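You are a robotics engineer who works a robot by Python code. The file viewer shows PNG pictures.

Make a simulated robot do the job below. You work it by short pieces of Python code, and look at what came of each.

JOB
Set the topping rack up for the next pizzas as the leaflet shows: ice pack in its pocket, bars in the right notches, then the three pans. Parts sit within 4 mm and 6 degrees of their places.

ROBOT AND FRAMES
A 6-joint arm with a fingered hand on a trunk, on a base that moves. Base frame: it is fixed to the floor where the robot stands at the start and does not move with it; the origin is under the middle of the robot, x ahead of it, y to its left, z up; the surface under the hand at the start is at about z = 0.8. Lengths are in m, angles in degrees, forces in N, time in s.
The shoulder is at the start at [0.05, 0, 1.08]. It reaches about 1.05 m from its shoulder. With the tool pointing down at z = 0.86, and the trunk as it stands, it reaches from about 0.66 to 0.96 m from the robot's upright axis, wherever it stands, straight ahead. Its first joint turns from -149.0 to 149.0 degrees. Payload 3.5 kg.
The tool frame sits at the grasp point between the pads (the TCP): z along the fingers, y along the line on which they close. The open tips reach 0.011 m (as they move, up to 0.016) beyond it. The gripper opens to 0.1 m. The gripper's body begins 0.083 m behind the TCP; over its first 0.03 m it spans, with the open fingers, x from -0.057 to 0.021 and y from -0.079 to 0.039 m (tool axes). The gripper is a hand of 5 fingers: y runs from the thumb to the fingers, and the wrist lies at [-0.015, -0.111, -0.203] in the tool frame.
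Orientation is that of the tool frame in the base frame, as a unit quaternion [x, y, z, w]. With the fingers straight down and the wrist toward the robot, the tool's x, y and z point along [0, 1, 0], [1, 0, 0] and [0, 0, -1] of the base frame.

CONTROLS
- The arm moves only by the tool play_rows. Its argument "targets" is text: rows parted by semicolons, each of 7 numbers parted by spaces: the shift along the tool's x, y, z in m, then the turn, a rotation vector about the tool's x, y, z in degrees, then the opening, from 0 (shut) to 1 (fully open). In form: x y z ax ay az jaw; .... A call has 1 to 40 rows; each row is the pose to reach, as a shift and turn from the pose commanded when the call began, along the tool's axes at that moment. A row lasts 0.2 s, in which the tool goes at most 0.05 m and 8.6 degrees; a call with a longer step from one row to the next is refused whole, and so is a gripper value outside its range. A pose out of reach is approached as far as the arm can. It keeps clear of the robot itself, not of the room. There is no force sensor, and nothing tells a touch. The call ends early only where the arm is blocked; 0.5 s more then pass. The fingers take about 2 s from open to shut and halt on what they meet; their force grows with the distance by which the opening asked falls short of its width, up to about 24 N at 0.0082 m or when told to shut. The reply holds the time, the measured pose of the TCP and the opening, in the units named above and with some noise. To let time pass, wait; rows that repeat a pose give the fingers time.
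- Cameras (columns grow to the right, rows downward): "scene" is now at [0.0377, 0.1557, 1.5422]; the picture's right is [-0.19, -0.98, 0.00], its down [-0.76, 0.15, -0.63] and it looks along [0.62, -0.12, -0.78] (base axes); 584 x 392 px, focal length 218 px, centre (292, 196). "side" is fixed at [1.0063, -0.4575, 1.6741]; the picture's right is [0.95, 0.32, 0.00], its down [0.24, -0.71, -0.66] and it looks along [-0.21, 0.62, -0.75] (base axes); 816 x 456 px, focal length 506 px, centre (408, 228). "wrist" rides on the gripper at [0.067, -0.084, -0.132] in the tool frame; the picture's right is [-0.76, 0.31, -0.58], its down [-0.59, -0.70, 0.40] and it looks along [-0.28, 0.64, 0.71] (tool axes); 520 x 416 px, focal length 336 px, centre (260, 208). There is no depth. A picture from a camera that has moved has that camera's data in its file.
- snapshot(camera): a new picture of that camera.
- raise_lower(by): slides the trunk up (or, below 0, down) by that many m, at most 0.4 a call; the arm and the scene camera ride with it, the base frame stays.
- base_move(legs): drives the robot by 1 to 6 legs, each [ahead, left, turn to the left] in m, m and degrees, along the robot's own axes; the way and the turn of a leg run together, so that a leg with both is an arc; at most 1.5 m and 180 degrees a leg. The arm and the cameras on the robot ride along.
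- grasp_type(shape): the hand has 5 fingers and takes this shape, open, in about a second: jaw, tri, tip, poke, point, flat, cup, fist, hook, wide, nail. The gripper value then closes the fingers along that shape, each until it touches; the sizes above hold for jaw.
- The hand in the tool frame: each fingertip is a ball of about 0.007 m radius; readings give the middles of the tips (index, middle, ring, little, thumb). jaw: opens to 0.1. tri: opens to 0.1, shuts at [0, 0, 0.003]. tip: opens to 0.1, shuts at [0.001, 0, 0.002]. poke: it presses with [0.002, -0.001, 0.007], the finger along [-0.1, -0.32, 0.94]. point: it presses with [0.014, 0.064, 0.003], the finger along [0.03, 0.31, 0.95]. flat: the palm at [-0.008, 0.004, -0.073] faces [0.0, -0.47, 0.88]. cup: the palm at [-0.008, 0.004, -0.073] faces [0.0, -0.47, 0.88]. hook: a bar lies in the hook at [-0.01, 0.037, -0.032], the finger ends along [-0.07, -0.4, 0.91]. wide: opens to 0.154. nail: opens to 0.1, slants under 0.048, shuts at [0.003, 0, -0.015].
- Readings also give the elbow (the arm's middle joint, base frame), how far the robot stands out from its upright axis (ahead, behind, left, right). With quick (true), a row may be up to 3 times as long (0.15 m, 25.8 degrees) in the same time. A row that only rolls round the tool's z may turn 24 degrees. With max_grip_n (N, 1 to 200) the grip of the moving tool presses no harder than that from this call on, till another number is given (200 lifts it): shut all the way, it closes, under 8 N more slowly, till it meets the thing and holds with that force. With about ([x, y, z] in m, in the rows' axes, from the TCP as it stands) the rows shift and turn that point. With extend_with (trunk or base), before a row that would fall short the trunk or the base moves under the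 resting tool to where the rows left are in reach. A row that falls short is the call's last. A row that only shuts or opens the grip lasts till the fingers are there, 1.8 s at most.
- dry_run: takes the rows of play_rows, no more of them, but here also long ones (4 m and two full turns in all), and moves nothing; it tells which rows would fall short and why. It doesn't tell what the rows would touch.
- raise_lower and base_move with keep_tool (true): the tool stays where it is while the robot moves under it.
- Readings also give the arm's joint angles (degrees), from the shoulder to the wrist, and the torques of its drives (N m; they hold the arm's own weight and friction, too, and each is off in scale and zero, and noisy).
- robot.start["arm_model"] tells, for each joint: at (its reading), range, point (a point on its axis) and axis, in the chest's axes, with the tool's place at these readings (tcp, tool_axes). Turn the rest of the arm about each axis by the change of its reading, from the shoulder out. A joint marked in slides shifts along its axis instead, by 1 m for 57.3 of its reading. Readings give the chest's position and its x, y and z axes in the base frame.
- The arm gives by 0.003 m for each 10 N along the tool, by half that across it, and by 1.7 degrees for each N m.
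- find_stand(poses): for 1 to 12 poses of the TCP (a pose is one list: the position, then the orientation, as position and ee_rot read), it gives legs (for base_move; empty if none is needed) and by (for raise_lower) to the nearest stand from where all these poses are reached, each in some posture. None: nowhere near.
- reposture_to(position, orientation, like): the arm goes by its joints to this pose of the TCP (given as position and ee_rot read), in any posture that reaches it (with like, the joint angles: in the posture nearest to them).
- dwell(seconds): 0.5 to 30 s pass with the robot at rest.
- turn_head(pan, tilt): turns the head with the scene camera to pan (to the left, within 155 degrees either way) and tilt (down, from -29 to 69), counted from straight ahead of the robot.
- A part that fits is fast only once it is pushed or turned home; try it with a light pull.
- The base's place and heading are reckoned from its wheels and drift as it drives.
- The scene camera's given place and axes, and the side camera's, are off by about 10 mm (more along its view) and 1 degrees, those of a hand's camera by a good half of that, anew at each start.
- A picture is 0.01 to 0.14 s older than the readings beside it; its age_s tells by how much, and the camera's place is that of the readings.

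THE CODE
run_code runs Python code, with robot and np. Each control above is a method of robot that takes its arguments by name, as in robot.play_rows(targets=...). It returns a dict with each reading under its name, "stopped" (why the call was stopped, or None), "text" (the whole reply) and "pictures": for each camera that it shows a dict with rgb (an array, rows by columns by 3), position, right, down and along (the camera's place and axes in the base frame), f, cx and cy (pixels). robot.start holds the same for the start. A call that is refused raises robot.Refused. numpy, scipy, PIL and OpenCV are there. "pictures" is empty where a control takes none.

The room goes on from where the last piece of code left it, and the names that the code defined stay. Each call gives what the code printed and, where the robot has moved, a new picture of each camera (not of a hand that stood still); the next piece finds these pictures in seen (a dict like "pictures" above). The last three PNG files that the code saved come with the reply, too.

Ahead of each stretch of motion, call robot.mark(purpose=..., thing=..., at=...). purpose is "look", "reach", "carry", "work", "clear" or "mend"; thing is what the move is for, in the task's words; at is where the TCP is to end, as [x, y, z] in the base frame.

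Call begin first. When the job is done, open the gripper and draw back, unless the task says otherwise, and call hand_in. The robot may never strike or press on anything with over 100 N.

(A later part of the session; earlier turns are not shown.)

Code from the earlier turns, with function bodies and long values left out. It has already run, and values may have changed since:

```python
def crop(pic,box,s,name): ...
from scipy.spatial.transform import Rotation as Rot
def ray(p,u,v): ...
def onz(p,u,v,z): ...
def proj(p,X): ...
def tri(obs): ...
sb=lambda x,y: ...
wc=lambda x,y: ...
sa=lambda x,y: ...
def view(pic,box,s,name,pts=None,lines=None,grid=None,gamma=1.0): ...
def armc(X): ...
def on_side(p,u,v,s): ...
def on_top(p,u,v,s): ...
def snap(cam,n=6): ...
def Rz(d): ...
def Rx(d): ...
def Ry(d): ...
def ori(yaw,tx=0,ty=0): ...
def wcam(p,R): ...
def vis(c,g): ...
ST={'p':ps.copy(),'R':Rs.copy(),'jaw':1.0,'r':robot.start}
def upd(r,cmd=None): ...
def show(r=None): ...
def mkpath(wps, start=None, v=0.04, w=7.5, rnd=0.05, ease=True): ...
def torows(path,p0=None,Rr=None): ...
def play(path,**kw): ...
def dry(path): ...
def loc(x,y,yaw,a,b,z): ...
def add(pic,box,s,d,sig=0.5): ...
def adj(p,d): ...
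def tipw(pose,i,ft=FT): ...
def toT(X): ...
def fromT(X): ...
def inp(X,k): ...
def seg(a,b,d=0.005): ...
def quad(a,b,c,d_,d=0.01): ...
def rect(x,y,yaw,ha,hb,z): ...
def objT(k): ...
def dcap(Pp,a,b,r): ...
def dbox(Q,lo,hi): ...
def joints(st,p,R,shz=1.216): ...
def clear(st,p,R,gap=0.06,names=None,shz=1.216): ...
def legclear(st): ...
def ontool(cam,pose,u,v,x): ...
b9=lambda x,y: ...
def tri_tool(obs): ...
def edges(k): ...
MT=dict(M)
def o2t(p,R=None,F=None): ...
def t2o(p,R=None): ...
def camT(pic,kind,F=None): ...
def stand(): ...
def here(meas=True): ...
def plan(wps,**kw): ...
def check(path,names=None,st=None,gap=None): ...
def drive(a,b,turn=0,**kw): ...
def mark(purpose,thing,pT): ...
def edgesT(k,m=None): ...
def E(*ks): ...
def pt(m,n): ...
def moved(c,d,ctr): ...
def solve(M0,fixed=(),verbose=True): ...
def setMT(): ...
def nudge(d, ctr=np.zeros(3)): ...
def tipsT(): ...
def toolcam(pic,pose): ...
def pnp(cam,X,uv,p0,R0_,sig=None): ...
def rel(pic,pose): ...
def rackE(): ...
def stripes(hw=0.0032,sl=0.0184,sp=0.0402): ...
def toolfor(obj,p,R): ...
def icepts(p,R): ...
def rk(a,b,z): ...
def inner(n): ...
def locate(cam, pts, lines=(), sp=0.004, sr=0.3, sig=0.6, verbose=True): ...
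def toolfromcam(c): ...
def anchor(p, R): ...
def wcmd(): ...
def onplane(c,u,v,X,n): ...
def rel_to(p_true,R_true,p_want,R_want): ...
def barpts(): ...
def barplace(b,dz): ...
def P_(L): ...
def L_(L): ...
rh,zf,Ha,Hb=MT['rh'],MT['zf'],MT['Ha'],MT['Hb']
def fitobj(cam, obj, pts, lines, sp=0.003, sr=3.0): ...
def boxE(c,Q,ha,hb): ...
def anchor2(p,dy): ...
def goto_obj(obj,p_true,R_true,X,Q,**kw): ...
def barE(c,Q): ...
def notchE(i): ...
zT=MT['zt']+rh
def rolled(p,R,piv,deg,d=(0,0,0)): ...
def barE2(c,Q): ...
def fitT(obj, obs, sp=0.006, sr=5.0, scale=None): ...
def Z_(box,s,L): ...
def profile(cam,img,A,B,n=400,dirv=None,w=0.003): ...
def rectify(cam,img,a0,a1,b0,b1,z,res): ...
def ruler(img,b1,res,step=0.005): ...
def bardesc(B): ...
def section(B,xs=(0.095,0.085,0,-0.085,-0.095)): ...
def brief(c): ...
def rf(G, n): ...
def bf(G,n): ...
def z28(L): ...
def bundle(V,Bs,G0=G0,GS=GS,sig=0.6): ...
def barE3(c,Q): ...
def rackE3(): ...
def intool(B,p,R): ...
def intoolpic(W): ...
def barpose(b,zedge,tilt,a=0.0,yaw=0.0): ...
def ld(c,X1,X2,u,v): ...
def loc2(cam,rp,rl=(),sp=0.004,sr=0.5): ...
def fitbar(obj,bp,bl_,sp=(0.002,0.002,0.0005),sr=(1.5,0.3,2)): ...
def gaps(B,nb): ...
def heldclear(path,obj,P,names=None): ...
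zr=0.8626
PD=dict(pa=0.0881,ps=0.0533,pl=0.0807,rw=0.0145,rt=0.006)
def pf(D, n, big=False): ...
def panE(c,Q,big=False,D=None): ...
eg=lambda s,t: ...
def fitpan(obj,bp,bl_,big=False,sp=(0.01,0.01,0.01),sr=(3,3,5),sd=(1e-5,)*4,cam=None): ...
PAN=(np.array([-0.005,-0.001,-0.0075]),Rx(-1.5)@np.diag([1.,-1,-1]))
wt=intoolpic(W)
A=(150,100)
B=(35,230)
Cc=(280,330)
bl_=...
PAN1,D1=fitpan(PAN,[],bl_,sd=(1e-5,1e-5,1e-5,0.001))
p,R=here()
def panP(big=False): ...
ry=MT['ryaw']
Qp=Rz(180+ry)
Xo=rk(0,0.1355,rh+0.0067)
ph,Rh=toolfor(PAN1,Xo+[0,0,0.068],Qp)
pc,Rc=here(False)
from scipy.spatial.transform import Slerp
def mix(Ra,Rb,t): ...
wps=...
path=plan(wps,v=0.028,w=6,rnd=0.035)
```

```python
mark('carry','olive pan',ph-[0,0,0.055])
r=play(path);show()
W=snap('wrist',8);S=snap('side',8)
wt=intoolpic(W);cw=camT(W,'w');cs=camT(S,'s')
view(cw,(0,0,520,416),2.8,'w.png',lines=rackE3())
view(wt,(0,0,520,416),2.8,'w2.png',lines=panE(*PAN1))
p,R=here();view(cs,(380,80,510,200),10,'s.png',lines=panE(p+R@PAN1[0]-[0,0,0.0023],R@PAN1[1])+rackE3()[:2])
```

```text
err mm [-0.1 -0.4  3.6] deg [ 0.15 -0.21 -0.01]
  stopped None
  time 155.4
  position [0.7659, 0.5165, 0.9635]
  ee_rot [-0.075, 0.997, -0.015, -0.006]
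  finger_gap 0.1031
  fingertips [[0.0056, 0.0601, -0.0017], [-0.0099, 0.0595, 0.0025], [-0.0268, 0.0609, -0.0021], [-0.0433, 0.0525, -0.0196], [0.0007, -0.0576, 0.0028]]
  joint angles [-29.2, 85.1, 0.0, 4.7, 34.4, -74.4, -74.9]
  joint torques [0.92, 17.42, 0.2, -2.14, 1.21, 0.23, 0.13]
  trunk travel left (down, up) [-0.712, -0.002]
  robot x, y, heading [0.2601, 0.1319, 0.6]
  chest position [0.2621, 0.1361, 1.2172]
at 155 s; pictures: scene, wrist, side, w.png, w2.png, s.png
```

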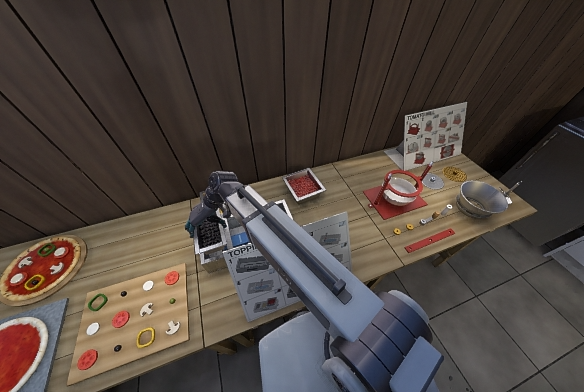

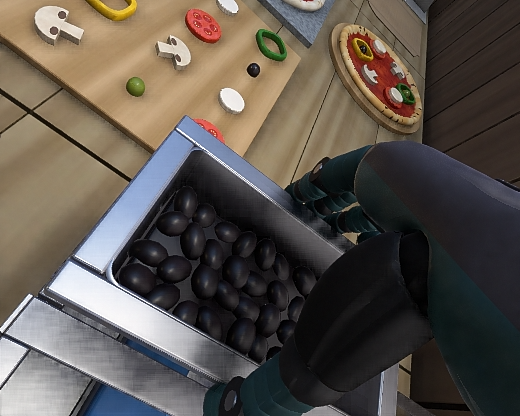

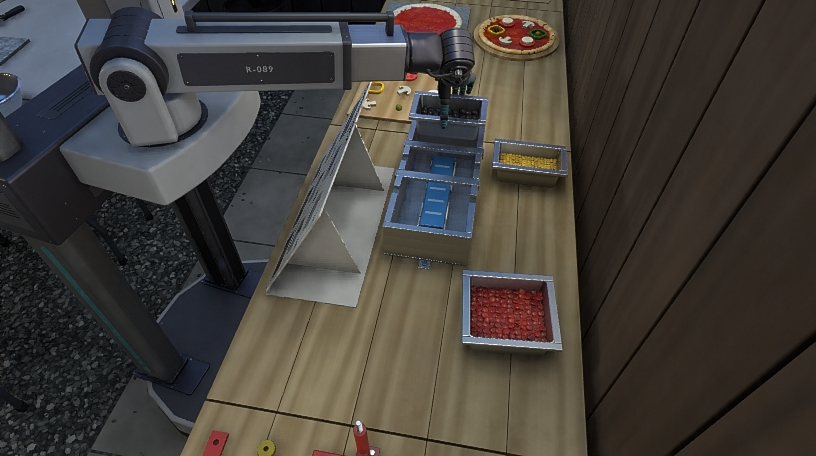

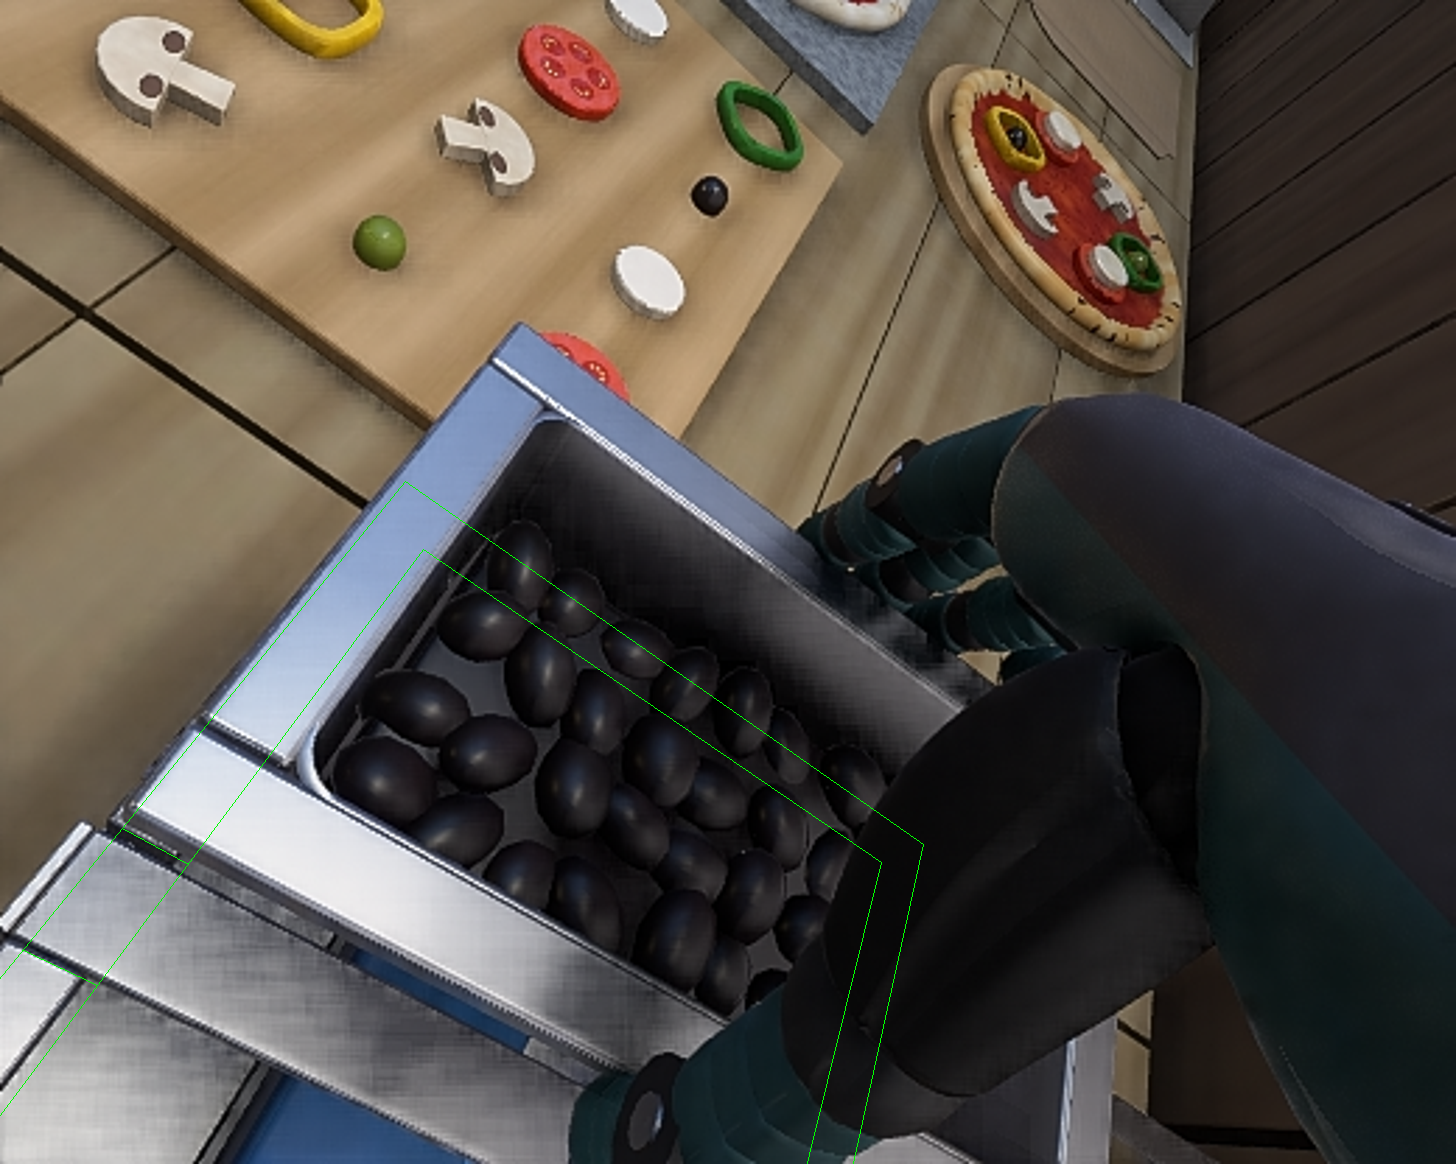

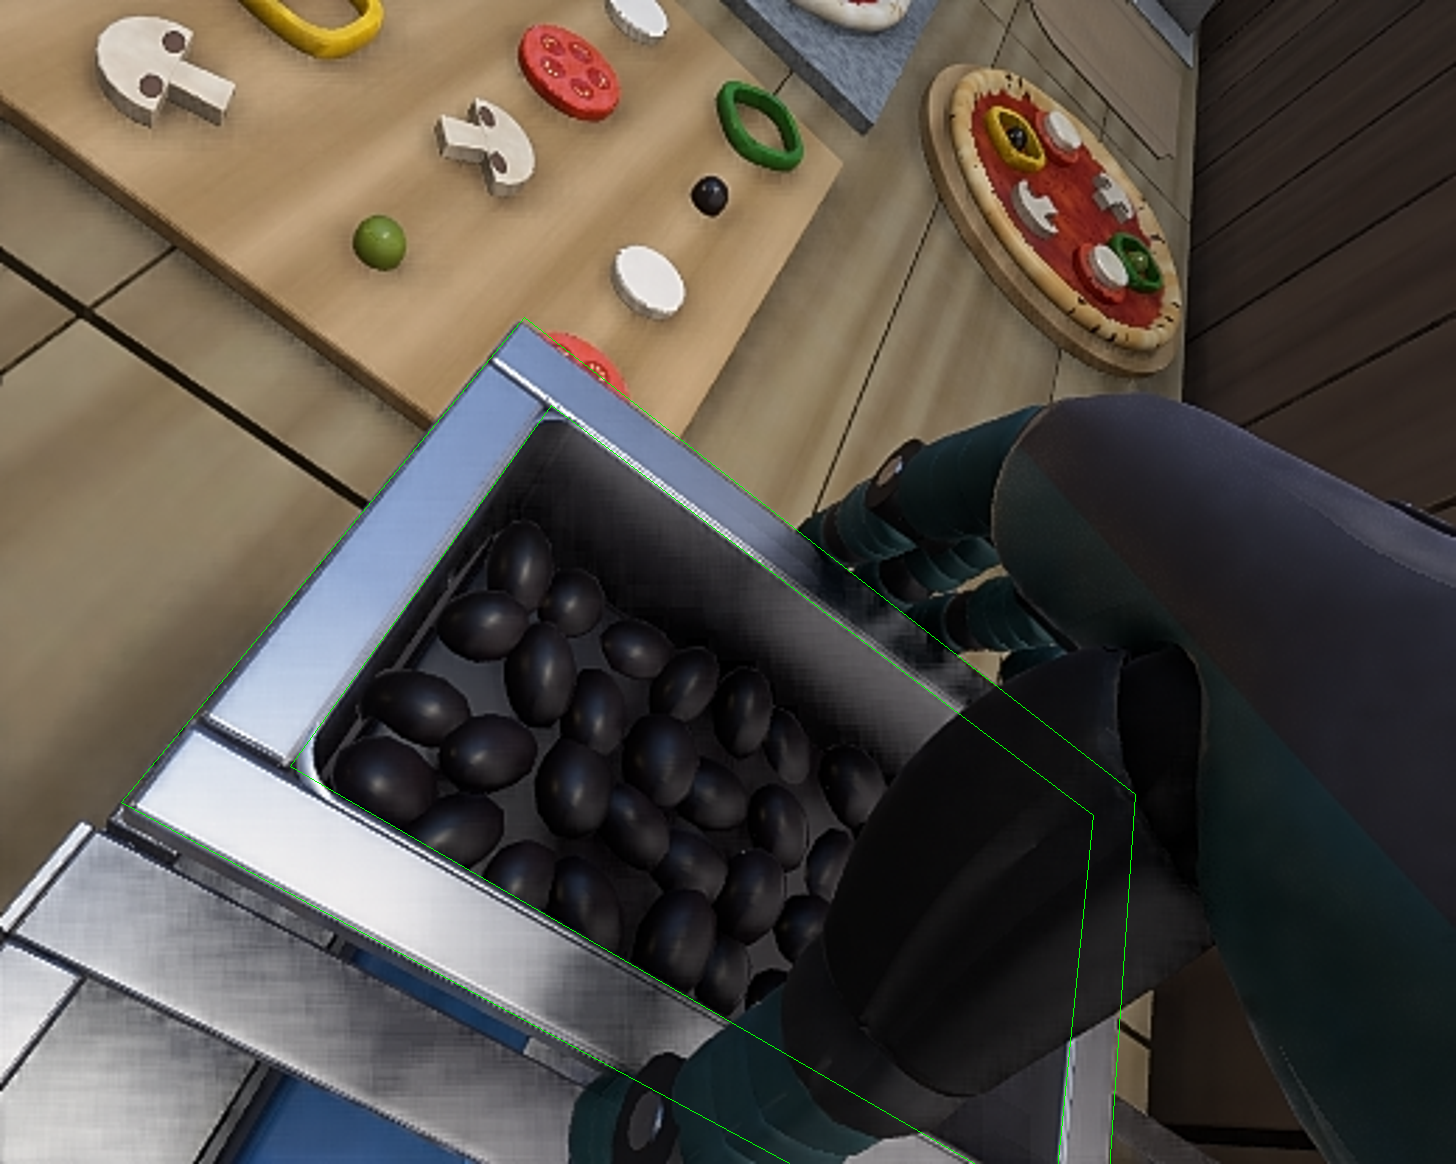

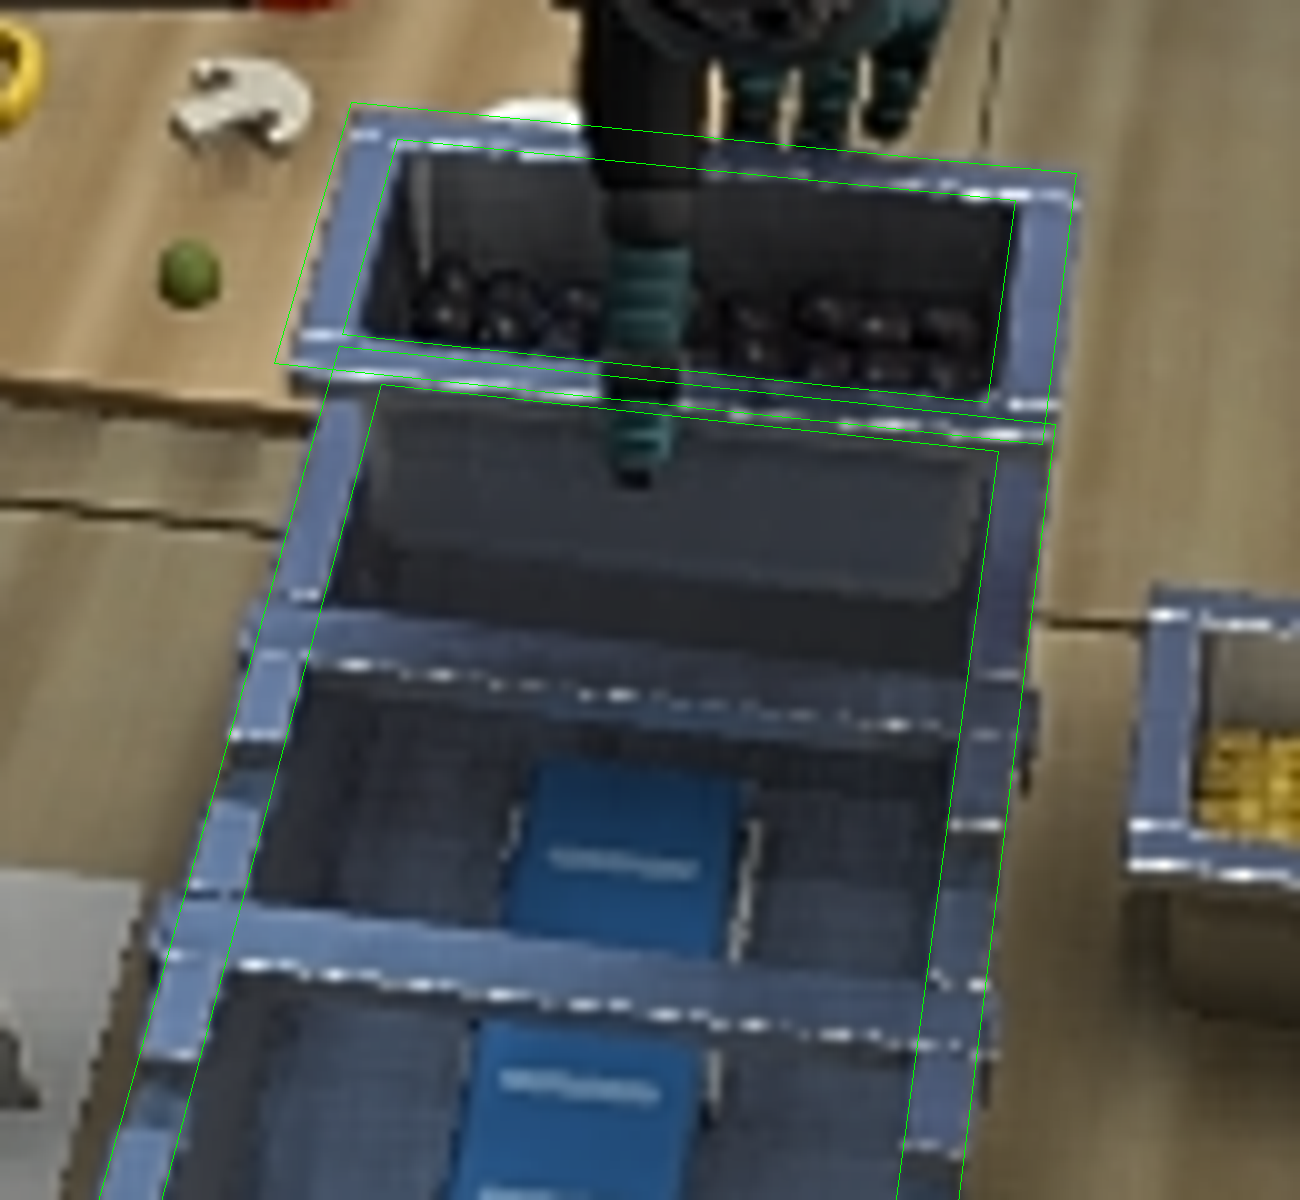

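```python
view(cw,(0,270,150,416),8,'a.png',gamma=0.8)
view(cw,(100,310,240,416),8,'b.png',gamma=0.8)
view(cw,(370,340,460,416),10,'c.png',gamma=0.7)
```

```text
at 155 s; pictures: a.png, b.png, c.png
```

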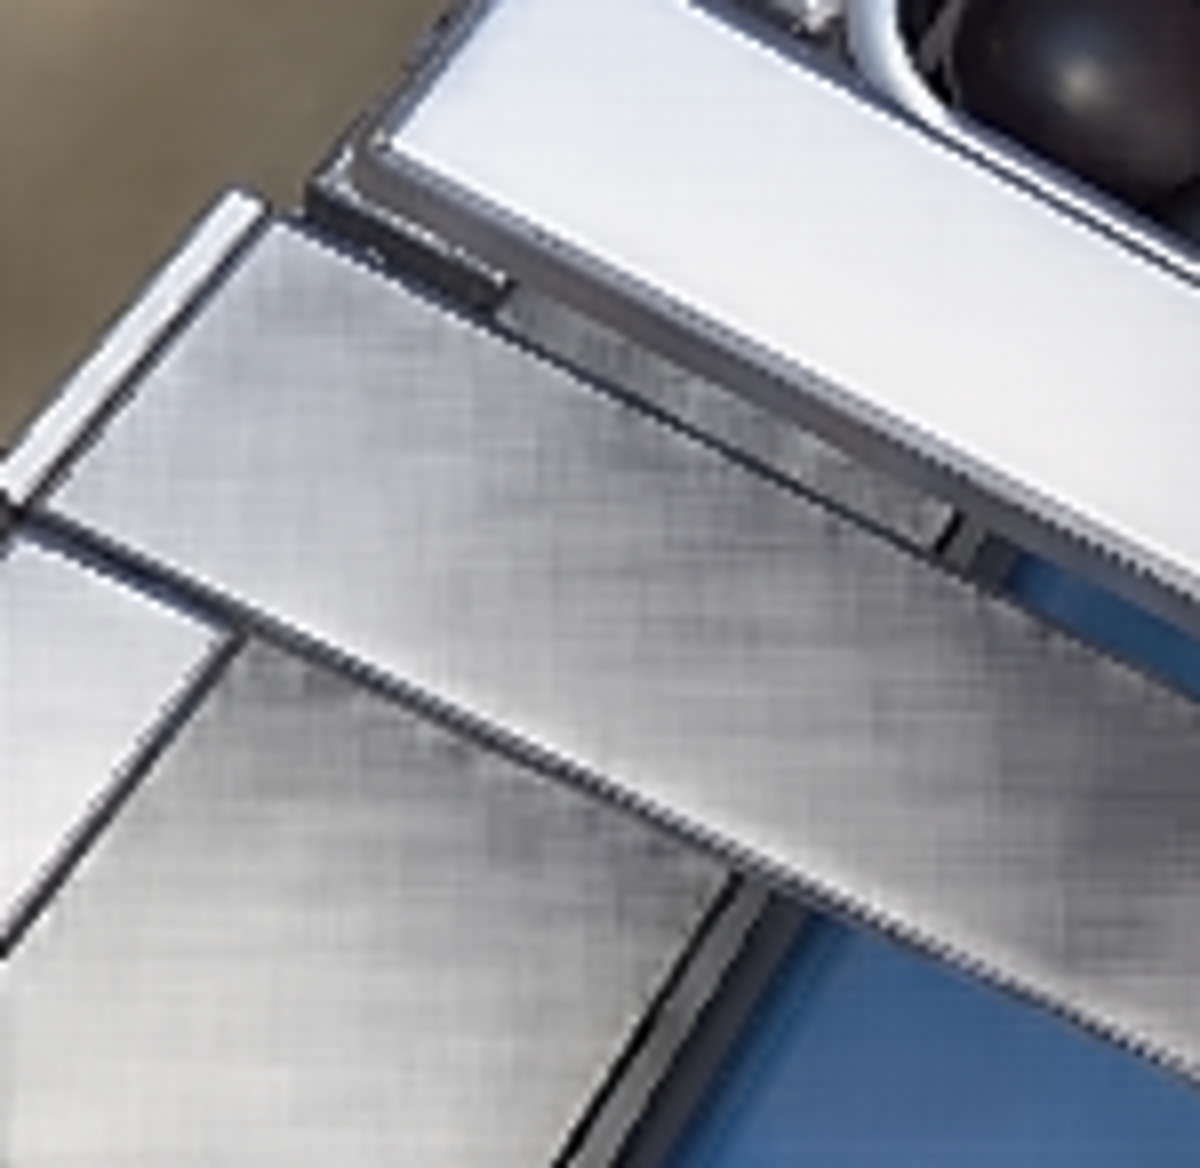

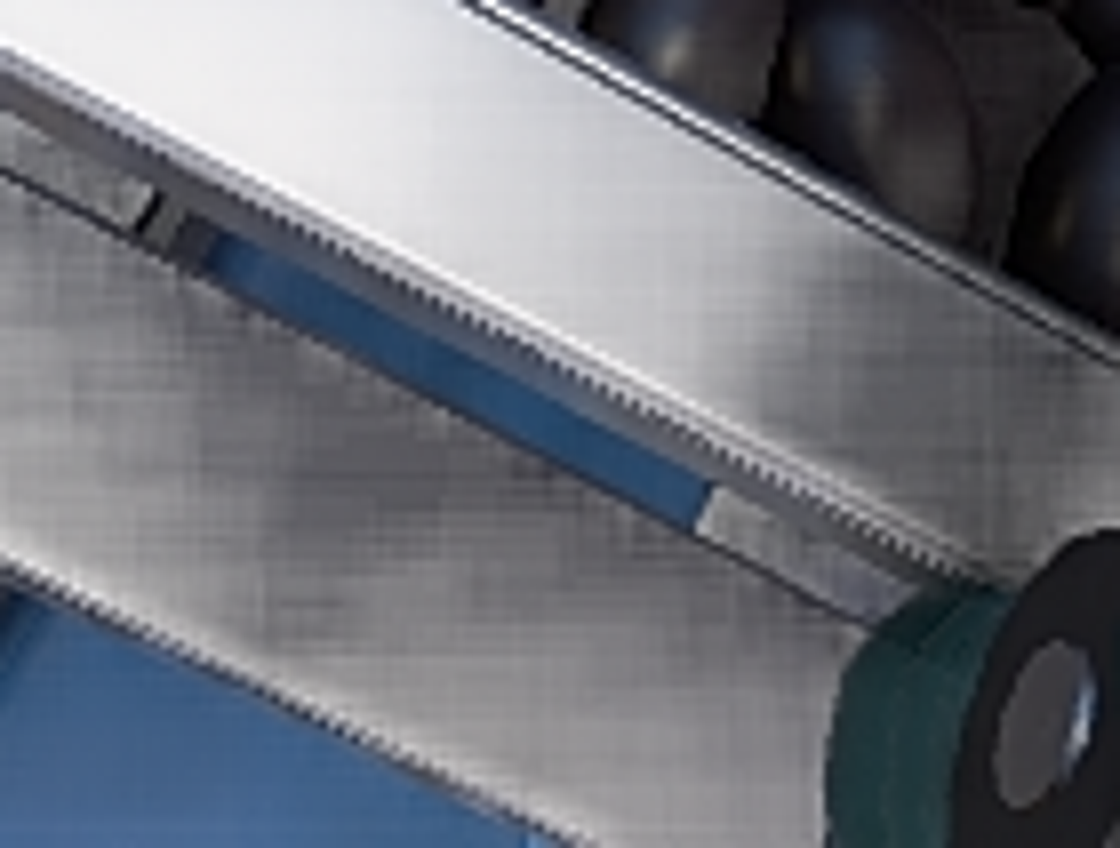

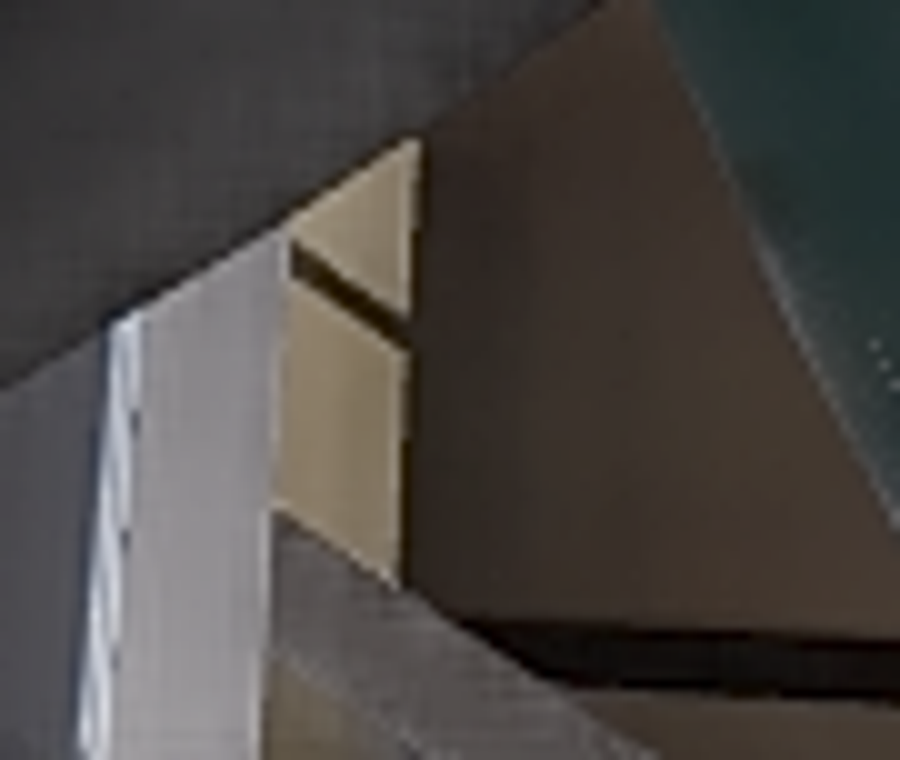

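```python
A=(0,270)
rp=Z_(A,8,[('n0o',306,185),('n0i',514,285),('n1i',250,630)])
rl=Z_(A,8,[('CiNL','CiNR',5,957),('CoNL','CoNR',440,25)])
c,pt_,Rt_=loc2(cw,rp,rl,sr=0.3)
for nm,(u,v) in {'barL1':(500,320),'barL2':(1000,590),'barR1':(300,655),'barR2':(1190,1088),'end':(120,330)}.items():
    print(nm,np.round(onz(c,A[0]+u/8,A[1]+v/8,zT),4))
print(np.round(onz(c,100+860/8,310+625/8,zT),4),np.round(onz(c,100+590/8,310+848/8,zT),4))
pw=pt_+Rt_@PAN1[0];print('pan',pw,np.degrees(Rot.from_matrix(Rt_@PAN1[1]).as_euler('ZYX')))
print('corn far rim',np.round(onz(c,370+280/10,340+510/10,zr),4),np.round(onz(c,370+650/10,340+750/10,zr),4), MT['cy']+PD['ps'])
view(c,(0,0,520,416),2.8,'w.png',lines=rackE3()+E('corn'))
```

```text
shift mm [ 2.1 -0.3 -0.9] turn [-0.01 -0.04 -0.39] rms 0.67 sd [1.1 1.1 2.2]
[ 1.4 -0.3 -0.8 -0.2 -0.5  0.3 -0.2  0.7]
tool [-0.0014  0.1351  0.9614] cmd [-0.0036  0.1364  0.9599] [ 0.24 -0.37 -0.34]
barL1 [-0.0773  0.0915  0.8933]
barL2 [-0.0395  0.0909  0.8933]
barR1 [-0.075   0.0701  0.8933]
barR2 [-0.0113  0.0695  0.8933]
end [-0.0951  0.0813  0.8933]
[0.0174 0.0902 0.8933] [0.0044 0.0702 0.8933]
pan [0.002  0.1345 0.9695] [179.5721   0.3717  -0.2459]
corn far rim [0.224  0.1702 0.8626] [0.2822 0.1698 0.8626] 0.17244236623818054
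at 155 s; pictures: w.png
```

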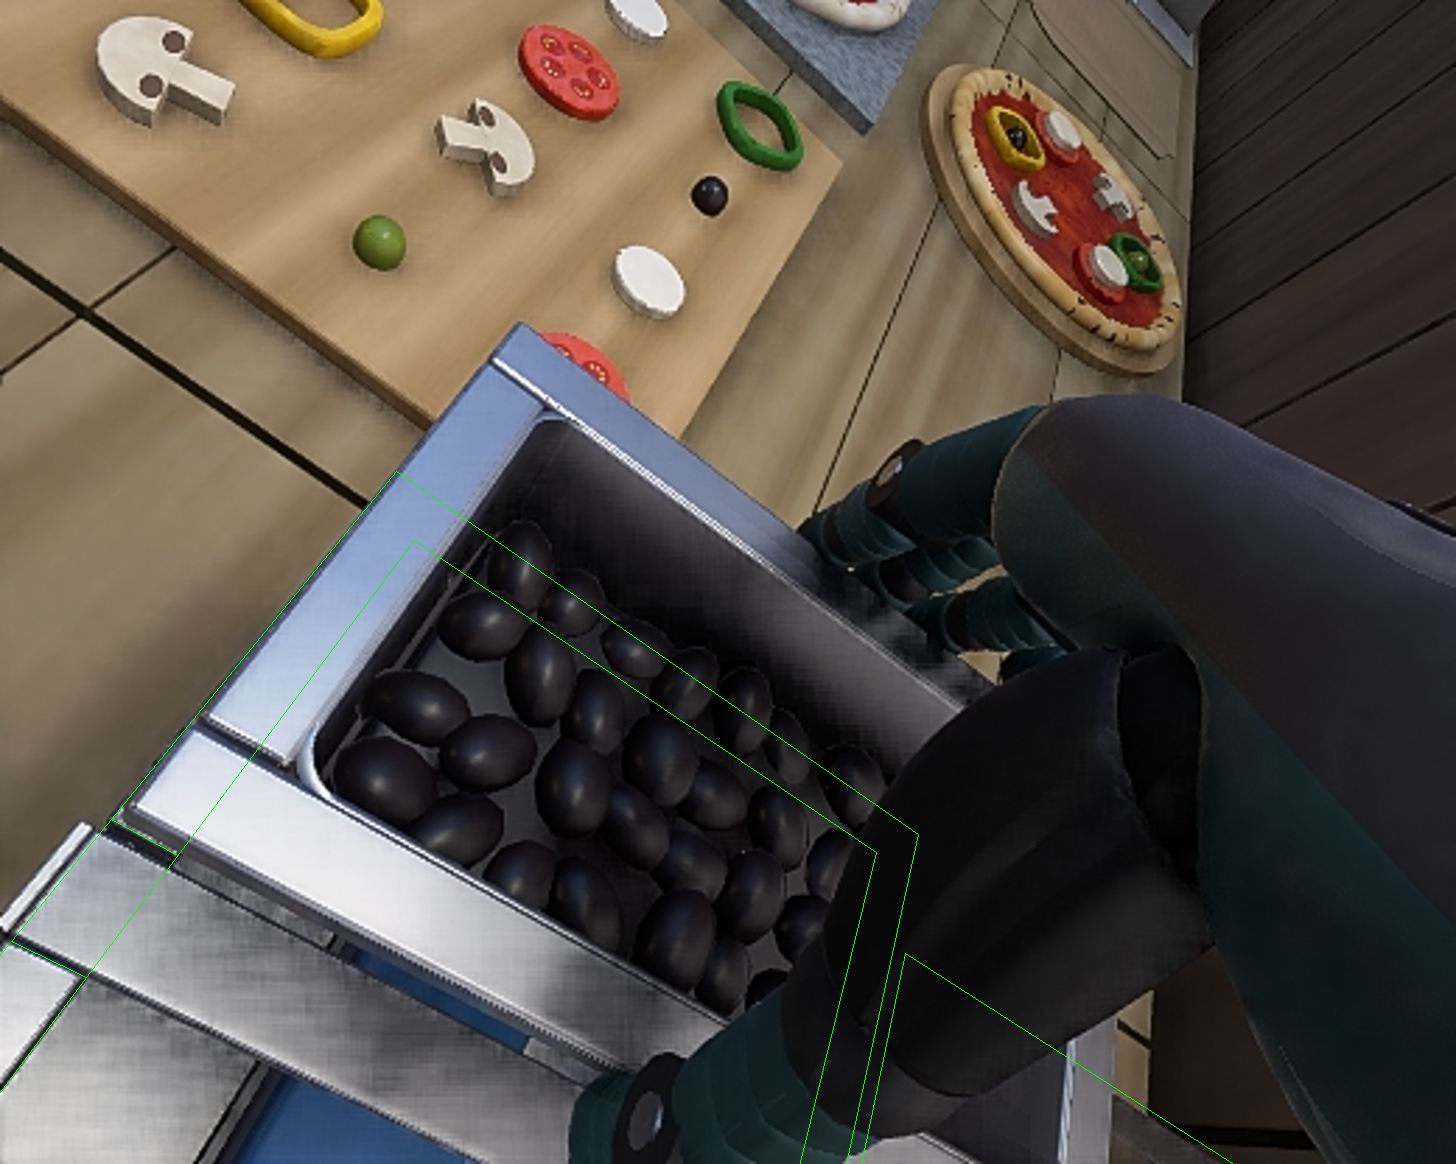

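```python
pt_=np.array([-0.0015,0.1353,0.9613]);Rt_=Rz(0.15)@Rt_
Qd=Rx(1.0)@Qp   # thumb (right) side a little down
print((Qd@[0,1,0]))
Xd=rk(0,0.1360,rh+0.0067+0.0125)
pe,Re=goto_obj(PAN1,pt_,Rt_,Xd,Qd)
pc,Rc=here(False)
path=plan([([pe[0],pe[1],pc[2]-0.012],Re,0),(pe+[0,0,0.01],Re,0),(pe,Re,0)],v=0.011,rnd=0.004)
check(path,names=['leaf'],gap=0.107)
mark('carry','olive pan',pe)
r=play(path);show()
W=snap('wrist',8);S=snap('side',8)
wt=intoolpic(W);cw=camT(W,'w');cs=camT(S,'s')
view(cw,(0,0,520,416),2.8,'w.png',lines=rackE3())
view(wt,(0,230,240,416),6,'w2.png',lines=panE(*PAN1))
view(cs,(390,90,510,180),11,'s.png')
```

```text
[-0.0015 -0.9998 -0.0175]
rows 7 L 0.568 0.576 j6 70 74 j7 -78 -75 {'leaf': (33, 'boom', 6)}
err mm [-0.3  0.7  4.1] deg [ 0.11 -0.07 -0.22]
  stopped None
  time 157.1
  position [0.7634, 0.519, 0.907]
  ee_rot [-0.075, 0.997, -0.009, -0.011]
  finger_gap 0.1032
  fingertips [[0.0056, 0.0601, -0.0017], [-0.0116, 0.0597, 0.0019], [-0.0268, 0.0609, -0.0021], [-0.0433, 0.0525, -0.0196], [0.0007, -0.0576, 0.0028]]
  joint angles [-29.2, 79.2, 0.0, 5.2, 36.3, -70.0, -78.3]
  joint torques [0.44, 17.08, 0.44, -5.39, 1.24, 0.25, 0.04]
  trunk travel left (down, up) [-0.712, -0.002]
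  robot x, y, heading [0.2601, 0.1319, 0.6]
  chest position [0.2621, 0.1362, 1.2172]
at 157 s; pictures: scene, wrist, side, w.png, w2.png, s.png
```

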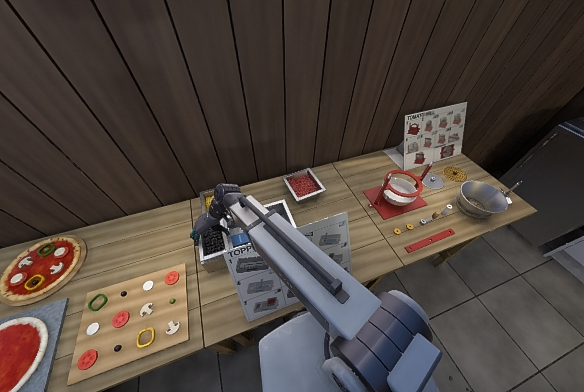

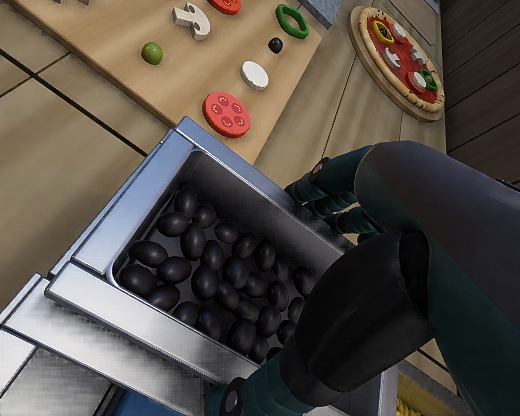

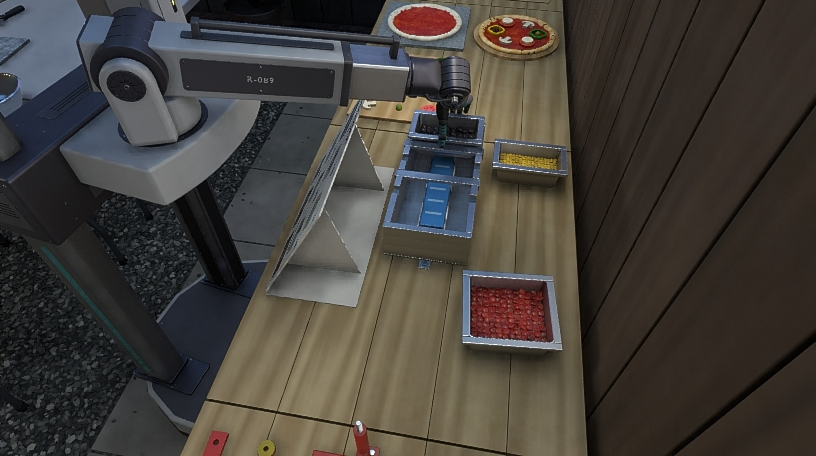

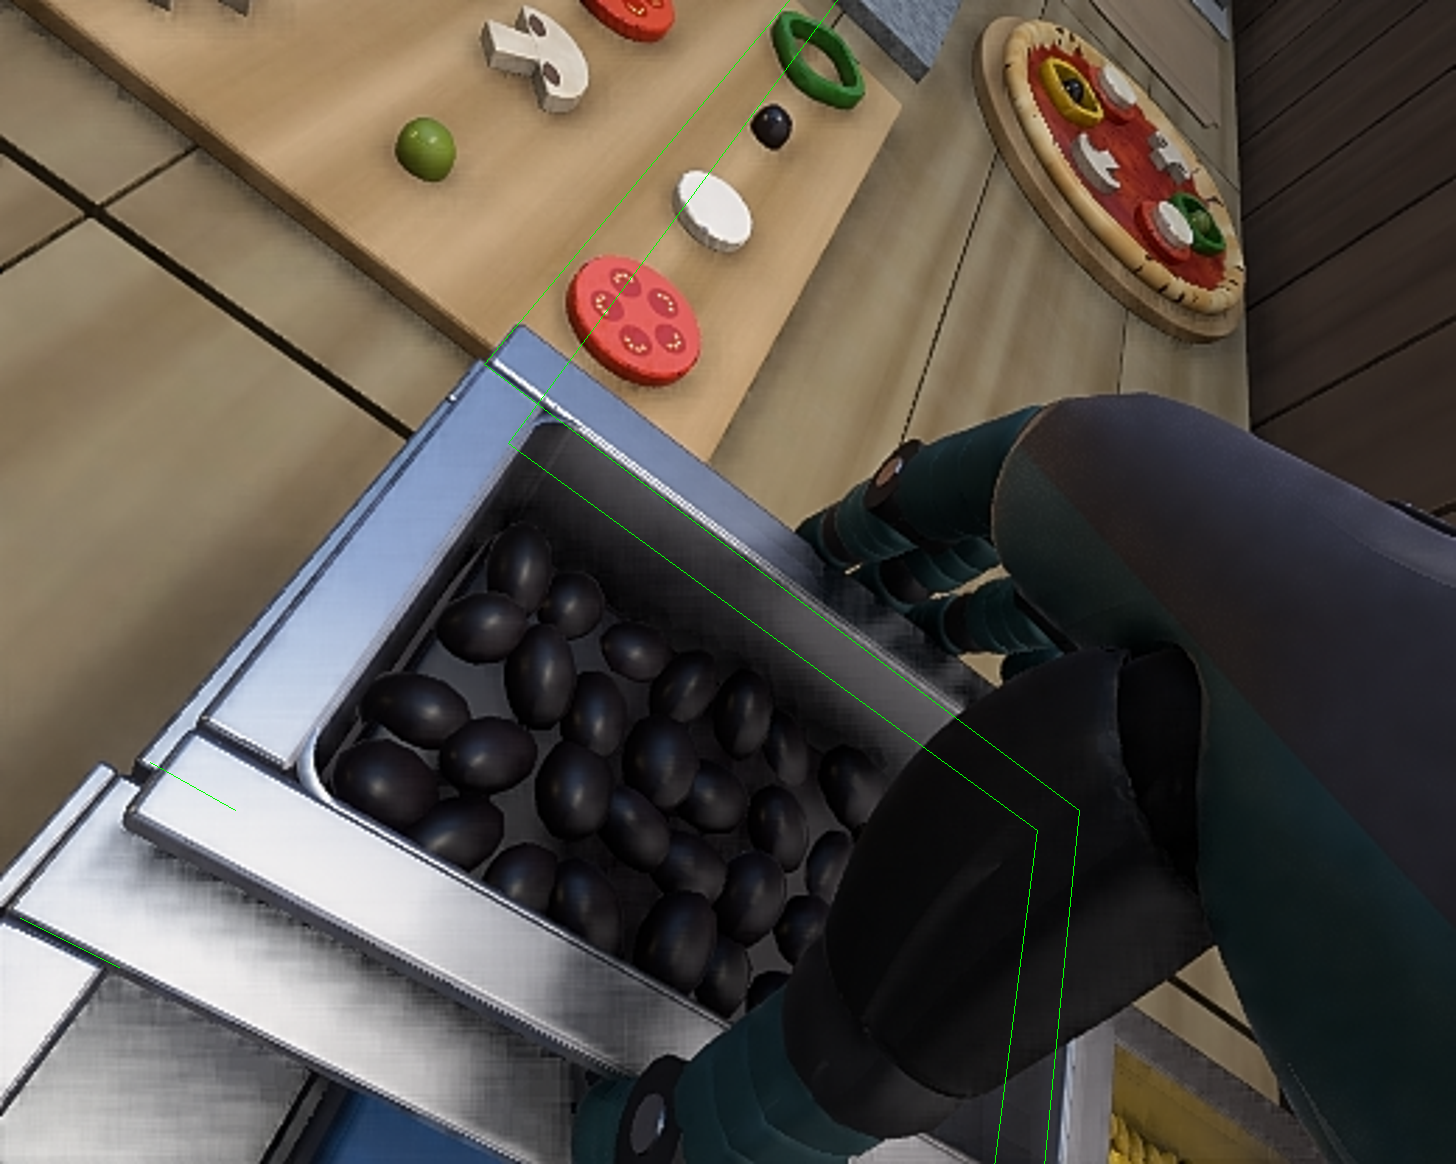

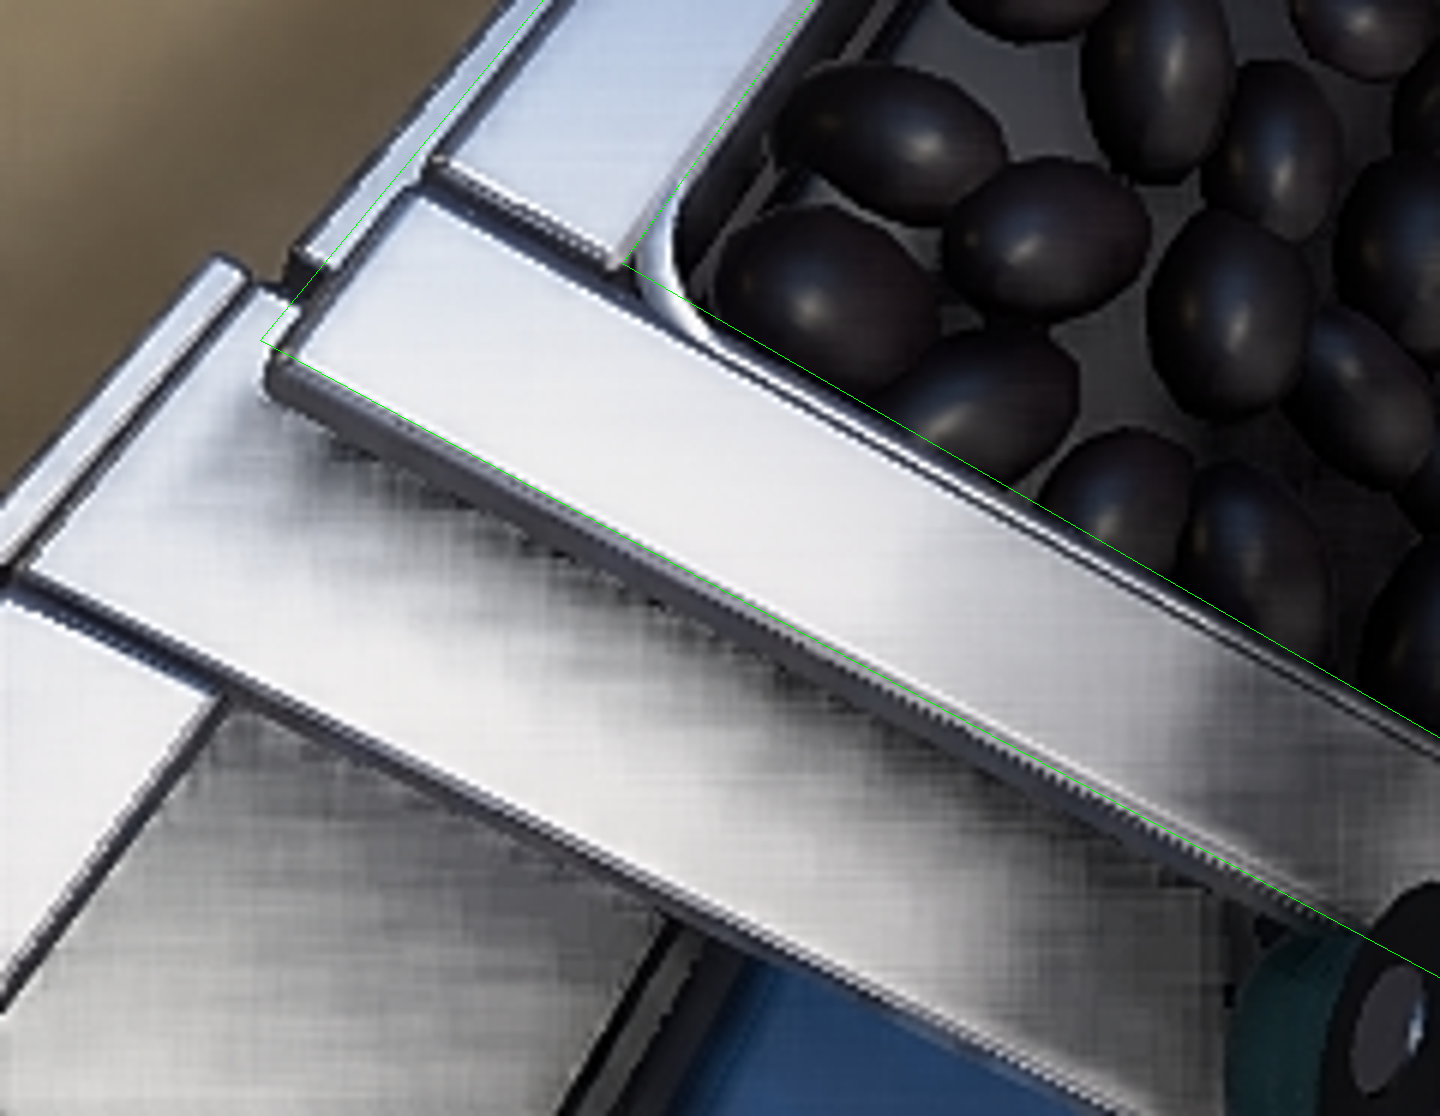

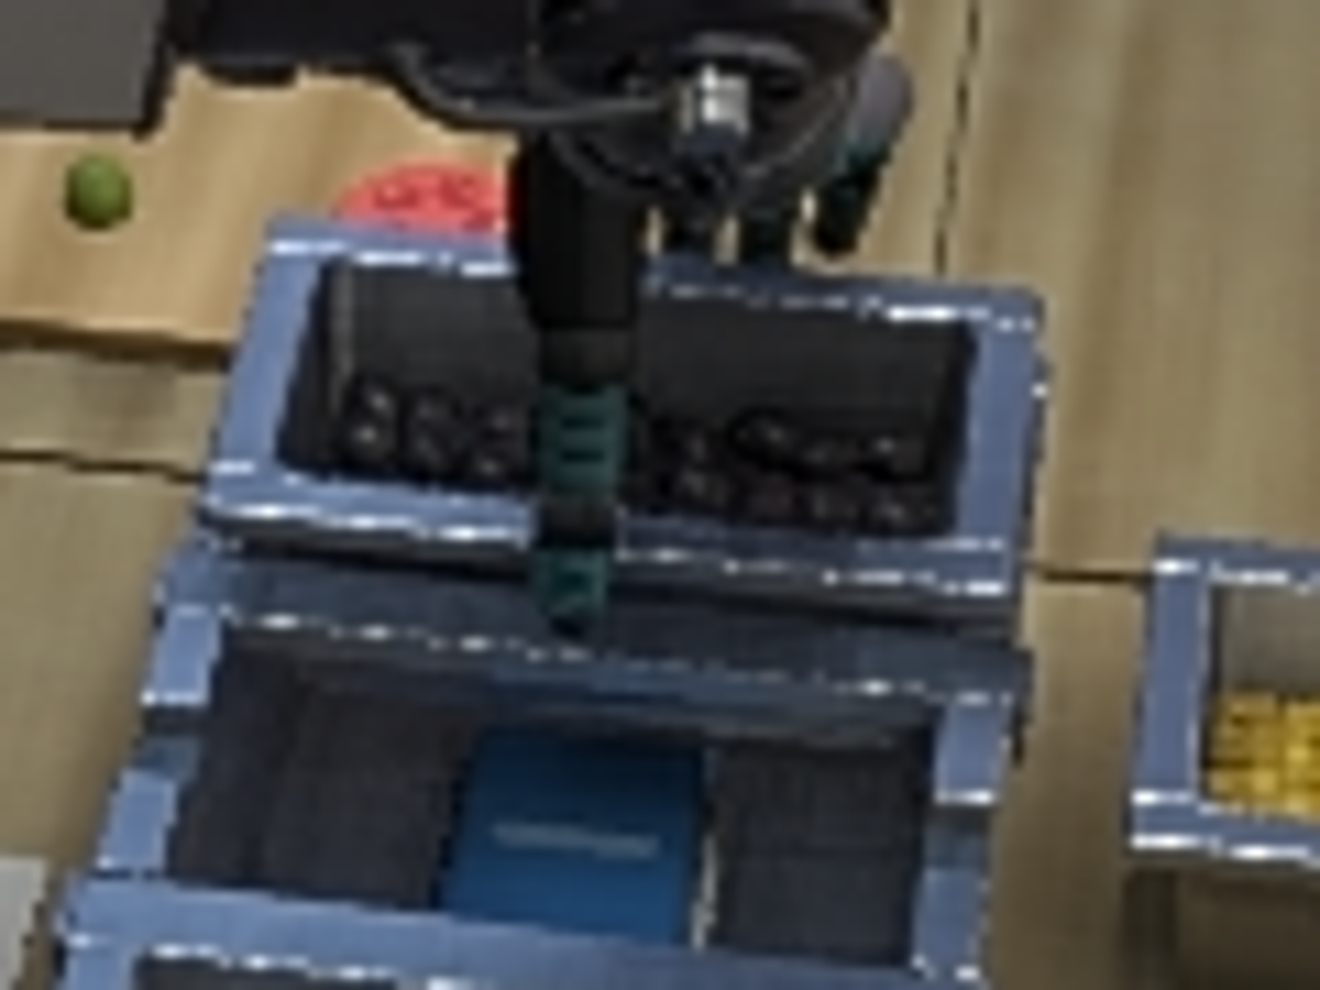

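```python
A=(0,230)
rp=Z_(A,6,[('n0o',291,260),('n1i',233,695)])+z28([('CoNL',482,360)])
rl=Z_(A,6,[('CiNL','CiNR',5,1012),('CoNL','CoNR',500,0)])
c,pt_,Rt_=loc2(cw,rp,rl,sr=0.3)
bl_=Z_(A,6,[(*eg('n','t'),548,0),(*eg('n','t'),275,355),(*eg('R','t'),290,372),(*eg('R','t'),700,588),(*eg('R','t'),1250,890)])+z28([(*eg('n','t'),515,328),(*eg('L','t'),530,328),(*eg('L','t'),790,533),(*eg('f','t'),1114,1050),(*eg('f','t'),1110,1150)])
PAN2,_=fitpan(PAN1,[],bl_,sp=(0.001,)*3,sr=(1,1,1))
pw=pt_+Rt_@PAN2[0];print('pan',pw,np.degrees(Rot.from_matrix(Rt_@PAN2[1]).as_euler('ZYX')))
print([np.round(pt_+Rt_@np.array(t)-[0,0,0.007+zT],4) for t in ST['r']['fingertips']])
for nm,(u,v) in {'barR1':(300,735),'barR2':(1100,1116),'barL':(275,287)}.items():
    print(nm,np.round(onz(c,A[0]+u/6,A[1]+v/6,zT),4))
```

```text
shift mm [ 0.9  1.2 -1.2] turn [-0.07 -0.   -0.18] rms 1.02 sd [0.8 0.7 1. ]
[ 1.4 -0.8 -0.4  0.9 -1.  -0.3 -0.9  1.8]
tool [-0.0037  0.1377  0.9042] cmd [-0.0057  0.1382  0.9029] [ 0.02 -0.15 -0.33]
moved [-0.4 -0.5  0.2] [ 1.16  0.73 -0.46] sd [0.2 0.3 0.4] [0.56 0.37 0.18] {'pa': np.float64(88.1), 'ps': np.float64(53.2), 'pl': 80.7, 'rw': np.float64(13.5), 'rt': np.float64(6.7)} [-0.9  1.2 -0.2 -0.5  1.  -0.3 -0.1  0.3 -0.1  0.2]
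pan [0.0002 0.1365 0.9122] [-179.7449   -0.9693    0.3634]
[array([-0.0085,  0.1979,  0.0047]), array([0.0086, 0.1973, 0.0008]), array([0.0239, 0.1983, 0.0044]), array([0.0407, 0.19  , 0.0217]), array([-0.0052,  0.0801,  0.0022])]
barR1 [-0.0739  0.0699  0.8933]
barR2 [-0.016   0.0701  0.8933]
barL [-0.0915  0.0913  0.8933]
at 157 s; pictures: none, as the robot has not moved
```

```python
pc,Rc=here(False);pe=pc+[0,0,-0.002]
mark('carry','olive pan',pe)
path=[(*t2o(pe,Rc),j) for j in (0,0.68,0.705,0.75)]
r=play(path);show()
W=snap('wrist',8);S=snap('side',8)
wt=intoolpic(W);cw=camT(W,'w');cs=camT(S,'s')
view(cw,(0,0,520,416),2.8,'w.png')
view(wt,(0,230,240,416),6,'w2.png')
view(cs,(390,90,510,180),11,'s.png')
```

```text
err mm [-1.4 -0.   2.5] deg [ 0.11 -0.07 -0.22]
  stopped None
  time 158.7
  position [0.7623, 0.5183, 0.9034]
  ee_rot [-0.075, 0.997, -0.009, -0.011]
  finger_gap 0.1156
  fingertips [[0.0058, 0.0627, -0.0052], [-0.0115, 0.0648, -0.0015], [-0.0269, 0.0655, -0.0052], [-0.0424, 0.0605, -0.0253], [0.0004, -0.0665, -0.0012]]
  joint angles [-29.2, 78.9, 0.0, 5.2, 36.3, -69.7, -78.5]
  joint torques [0.67, 14.66, 0.52, -4.53, 0.91, 0.15, 0.12]
  trunk travel left (down, up) [-0.712, -0.002]
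  robot x, y, heading [0.2601, 0.1319, 0.6]
  chest position [0.2619, 0.136, 1.2172]
at 159 s; pictures: scene, wrist, side, w.png, w2.png, s.png
```

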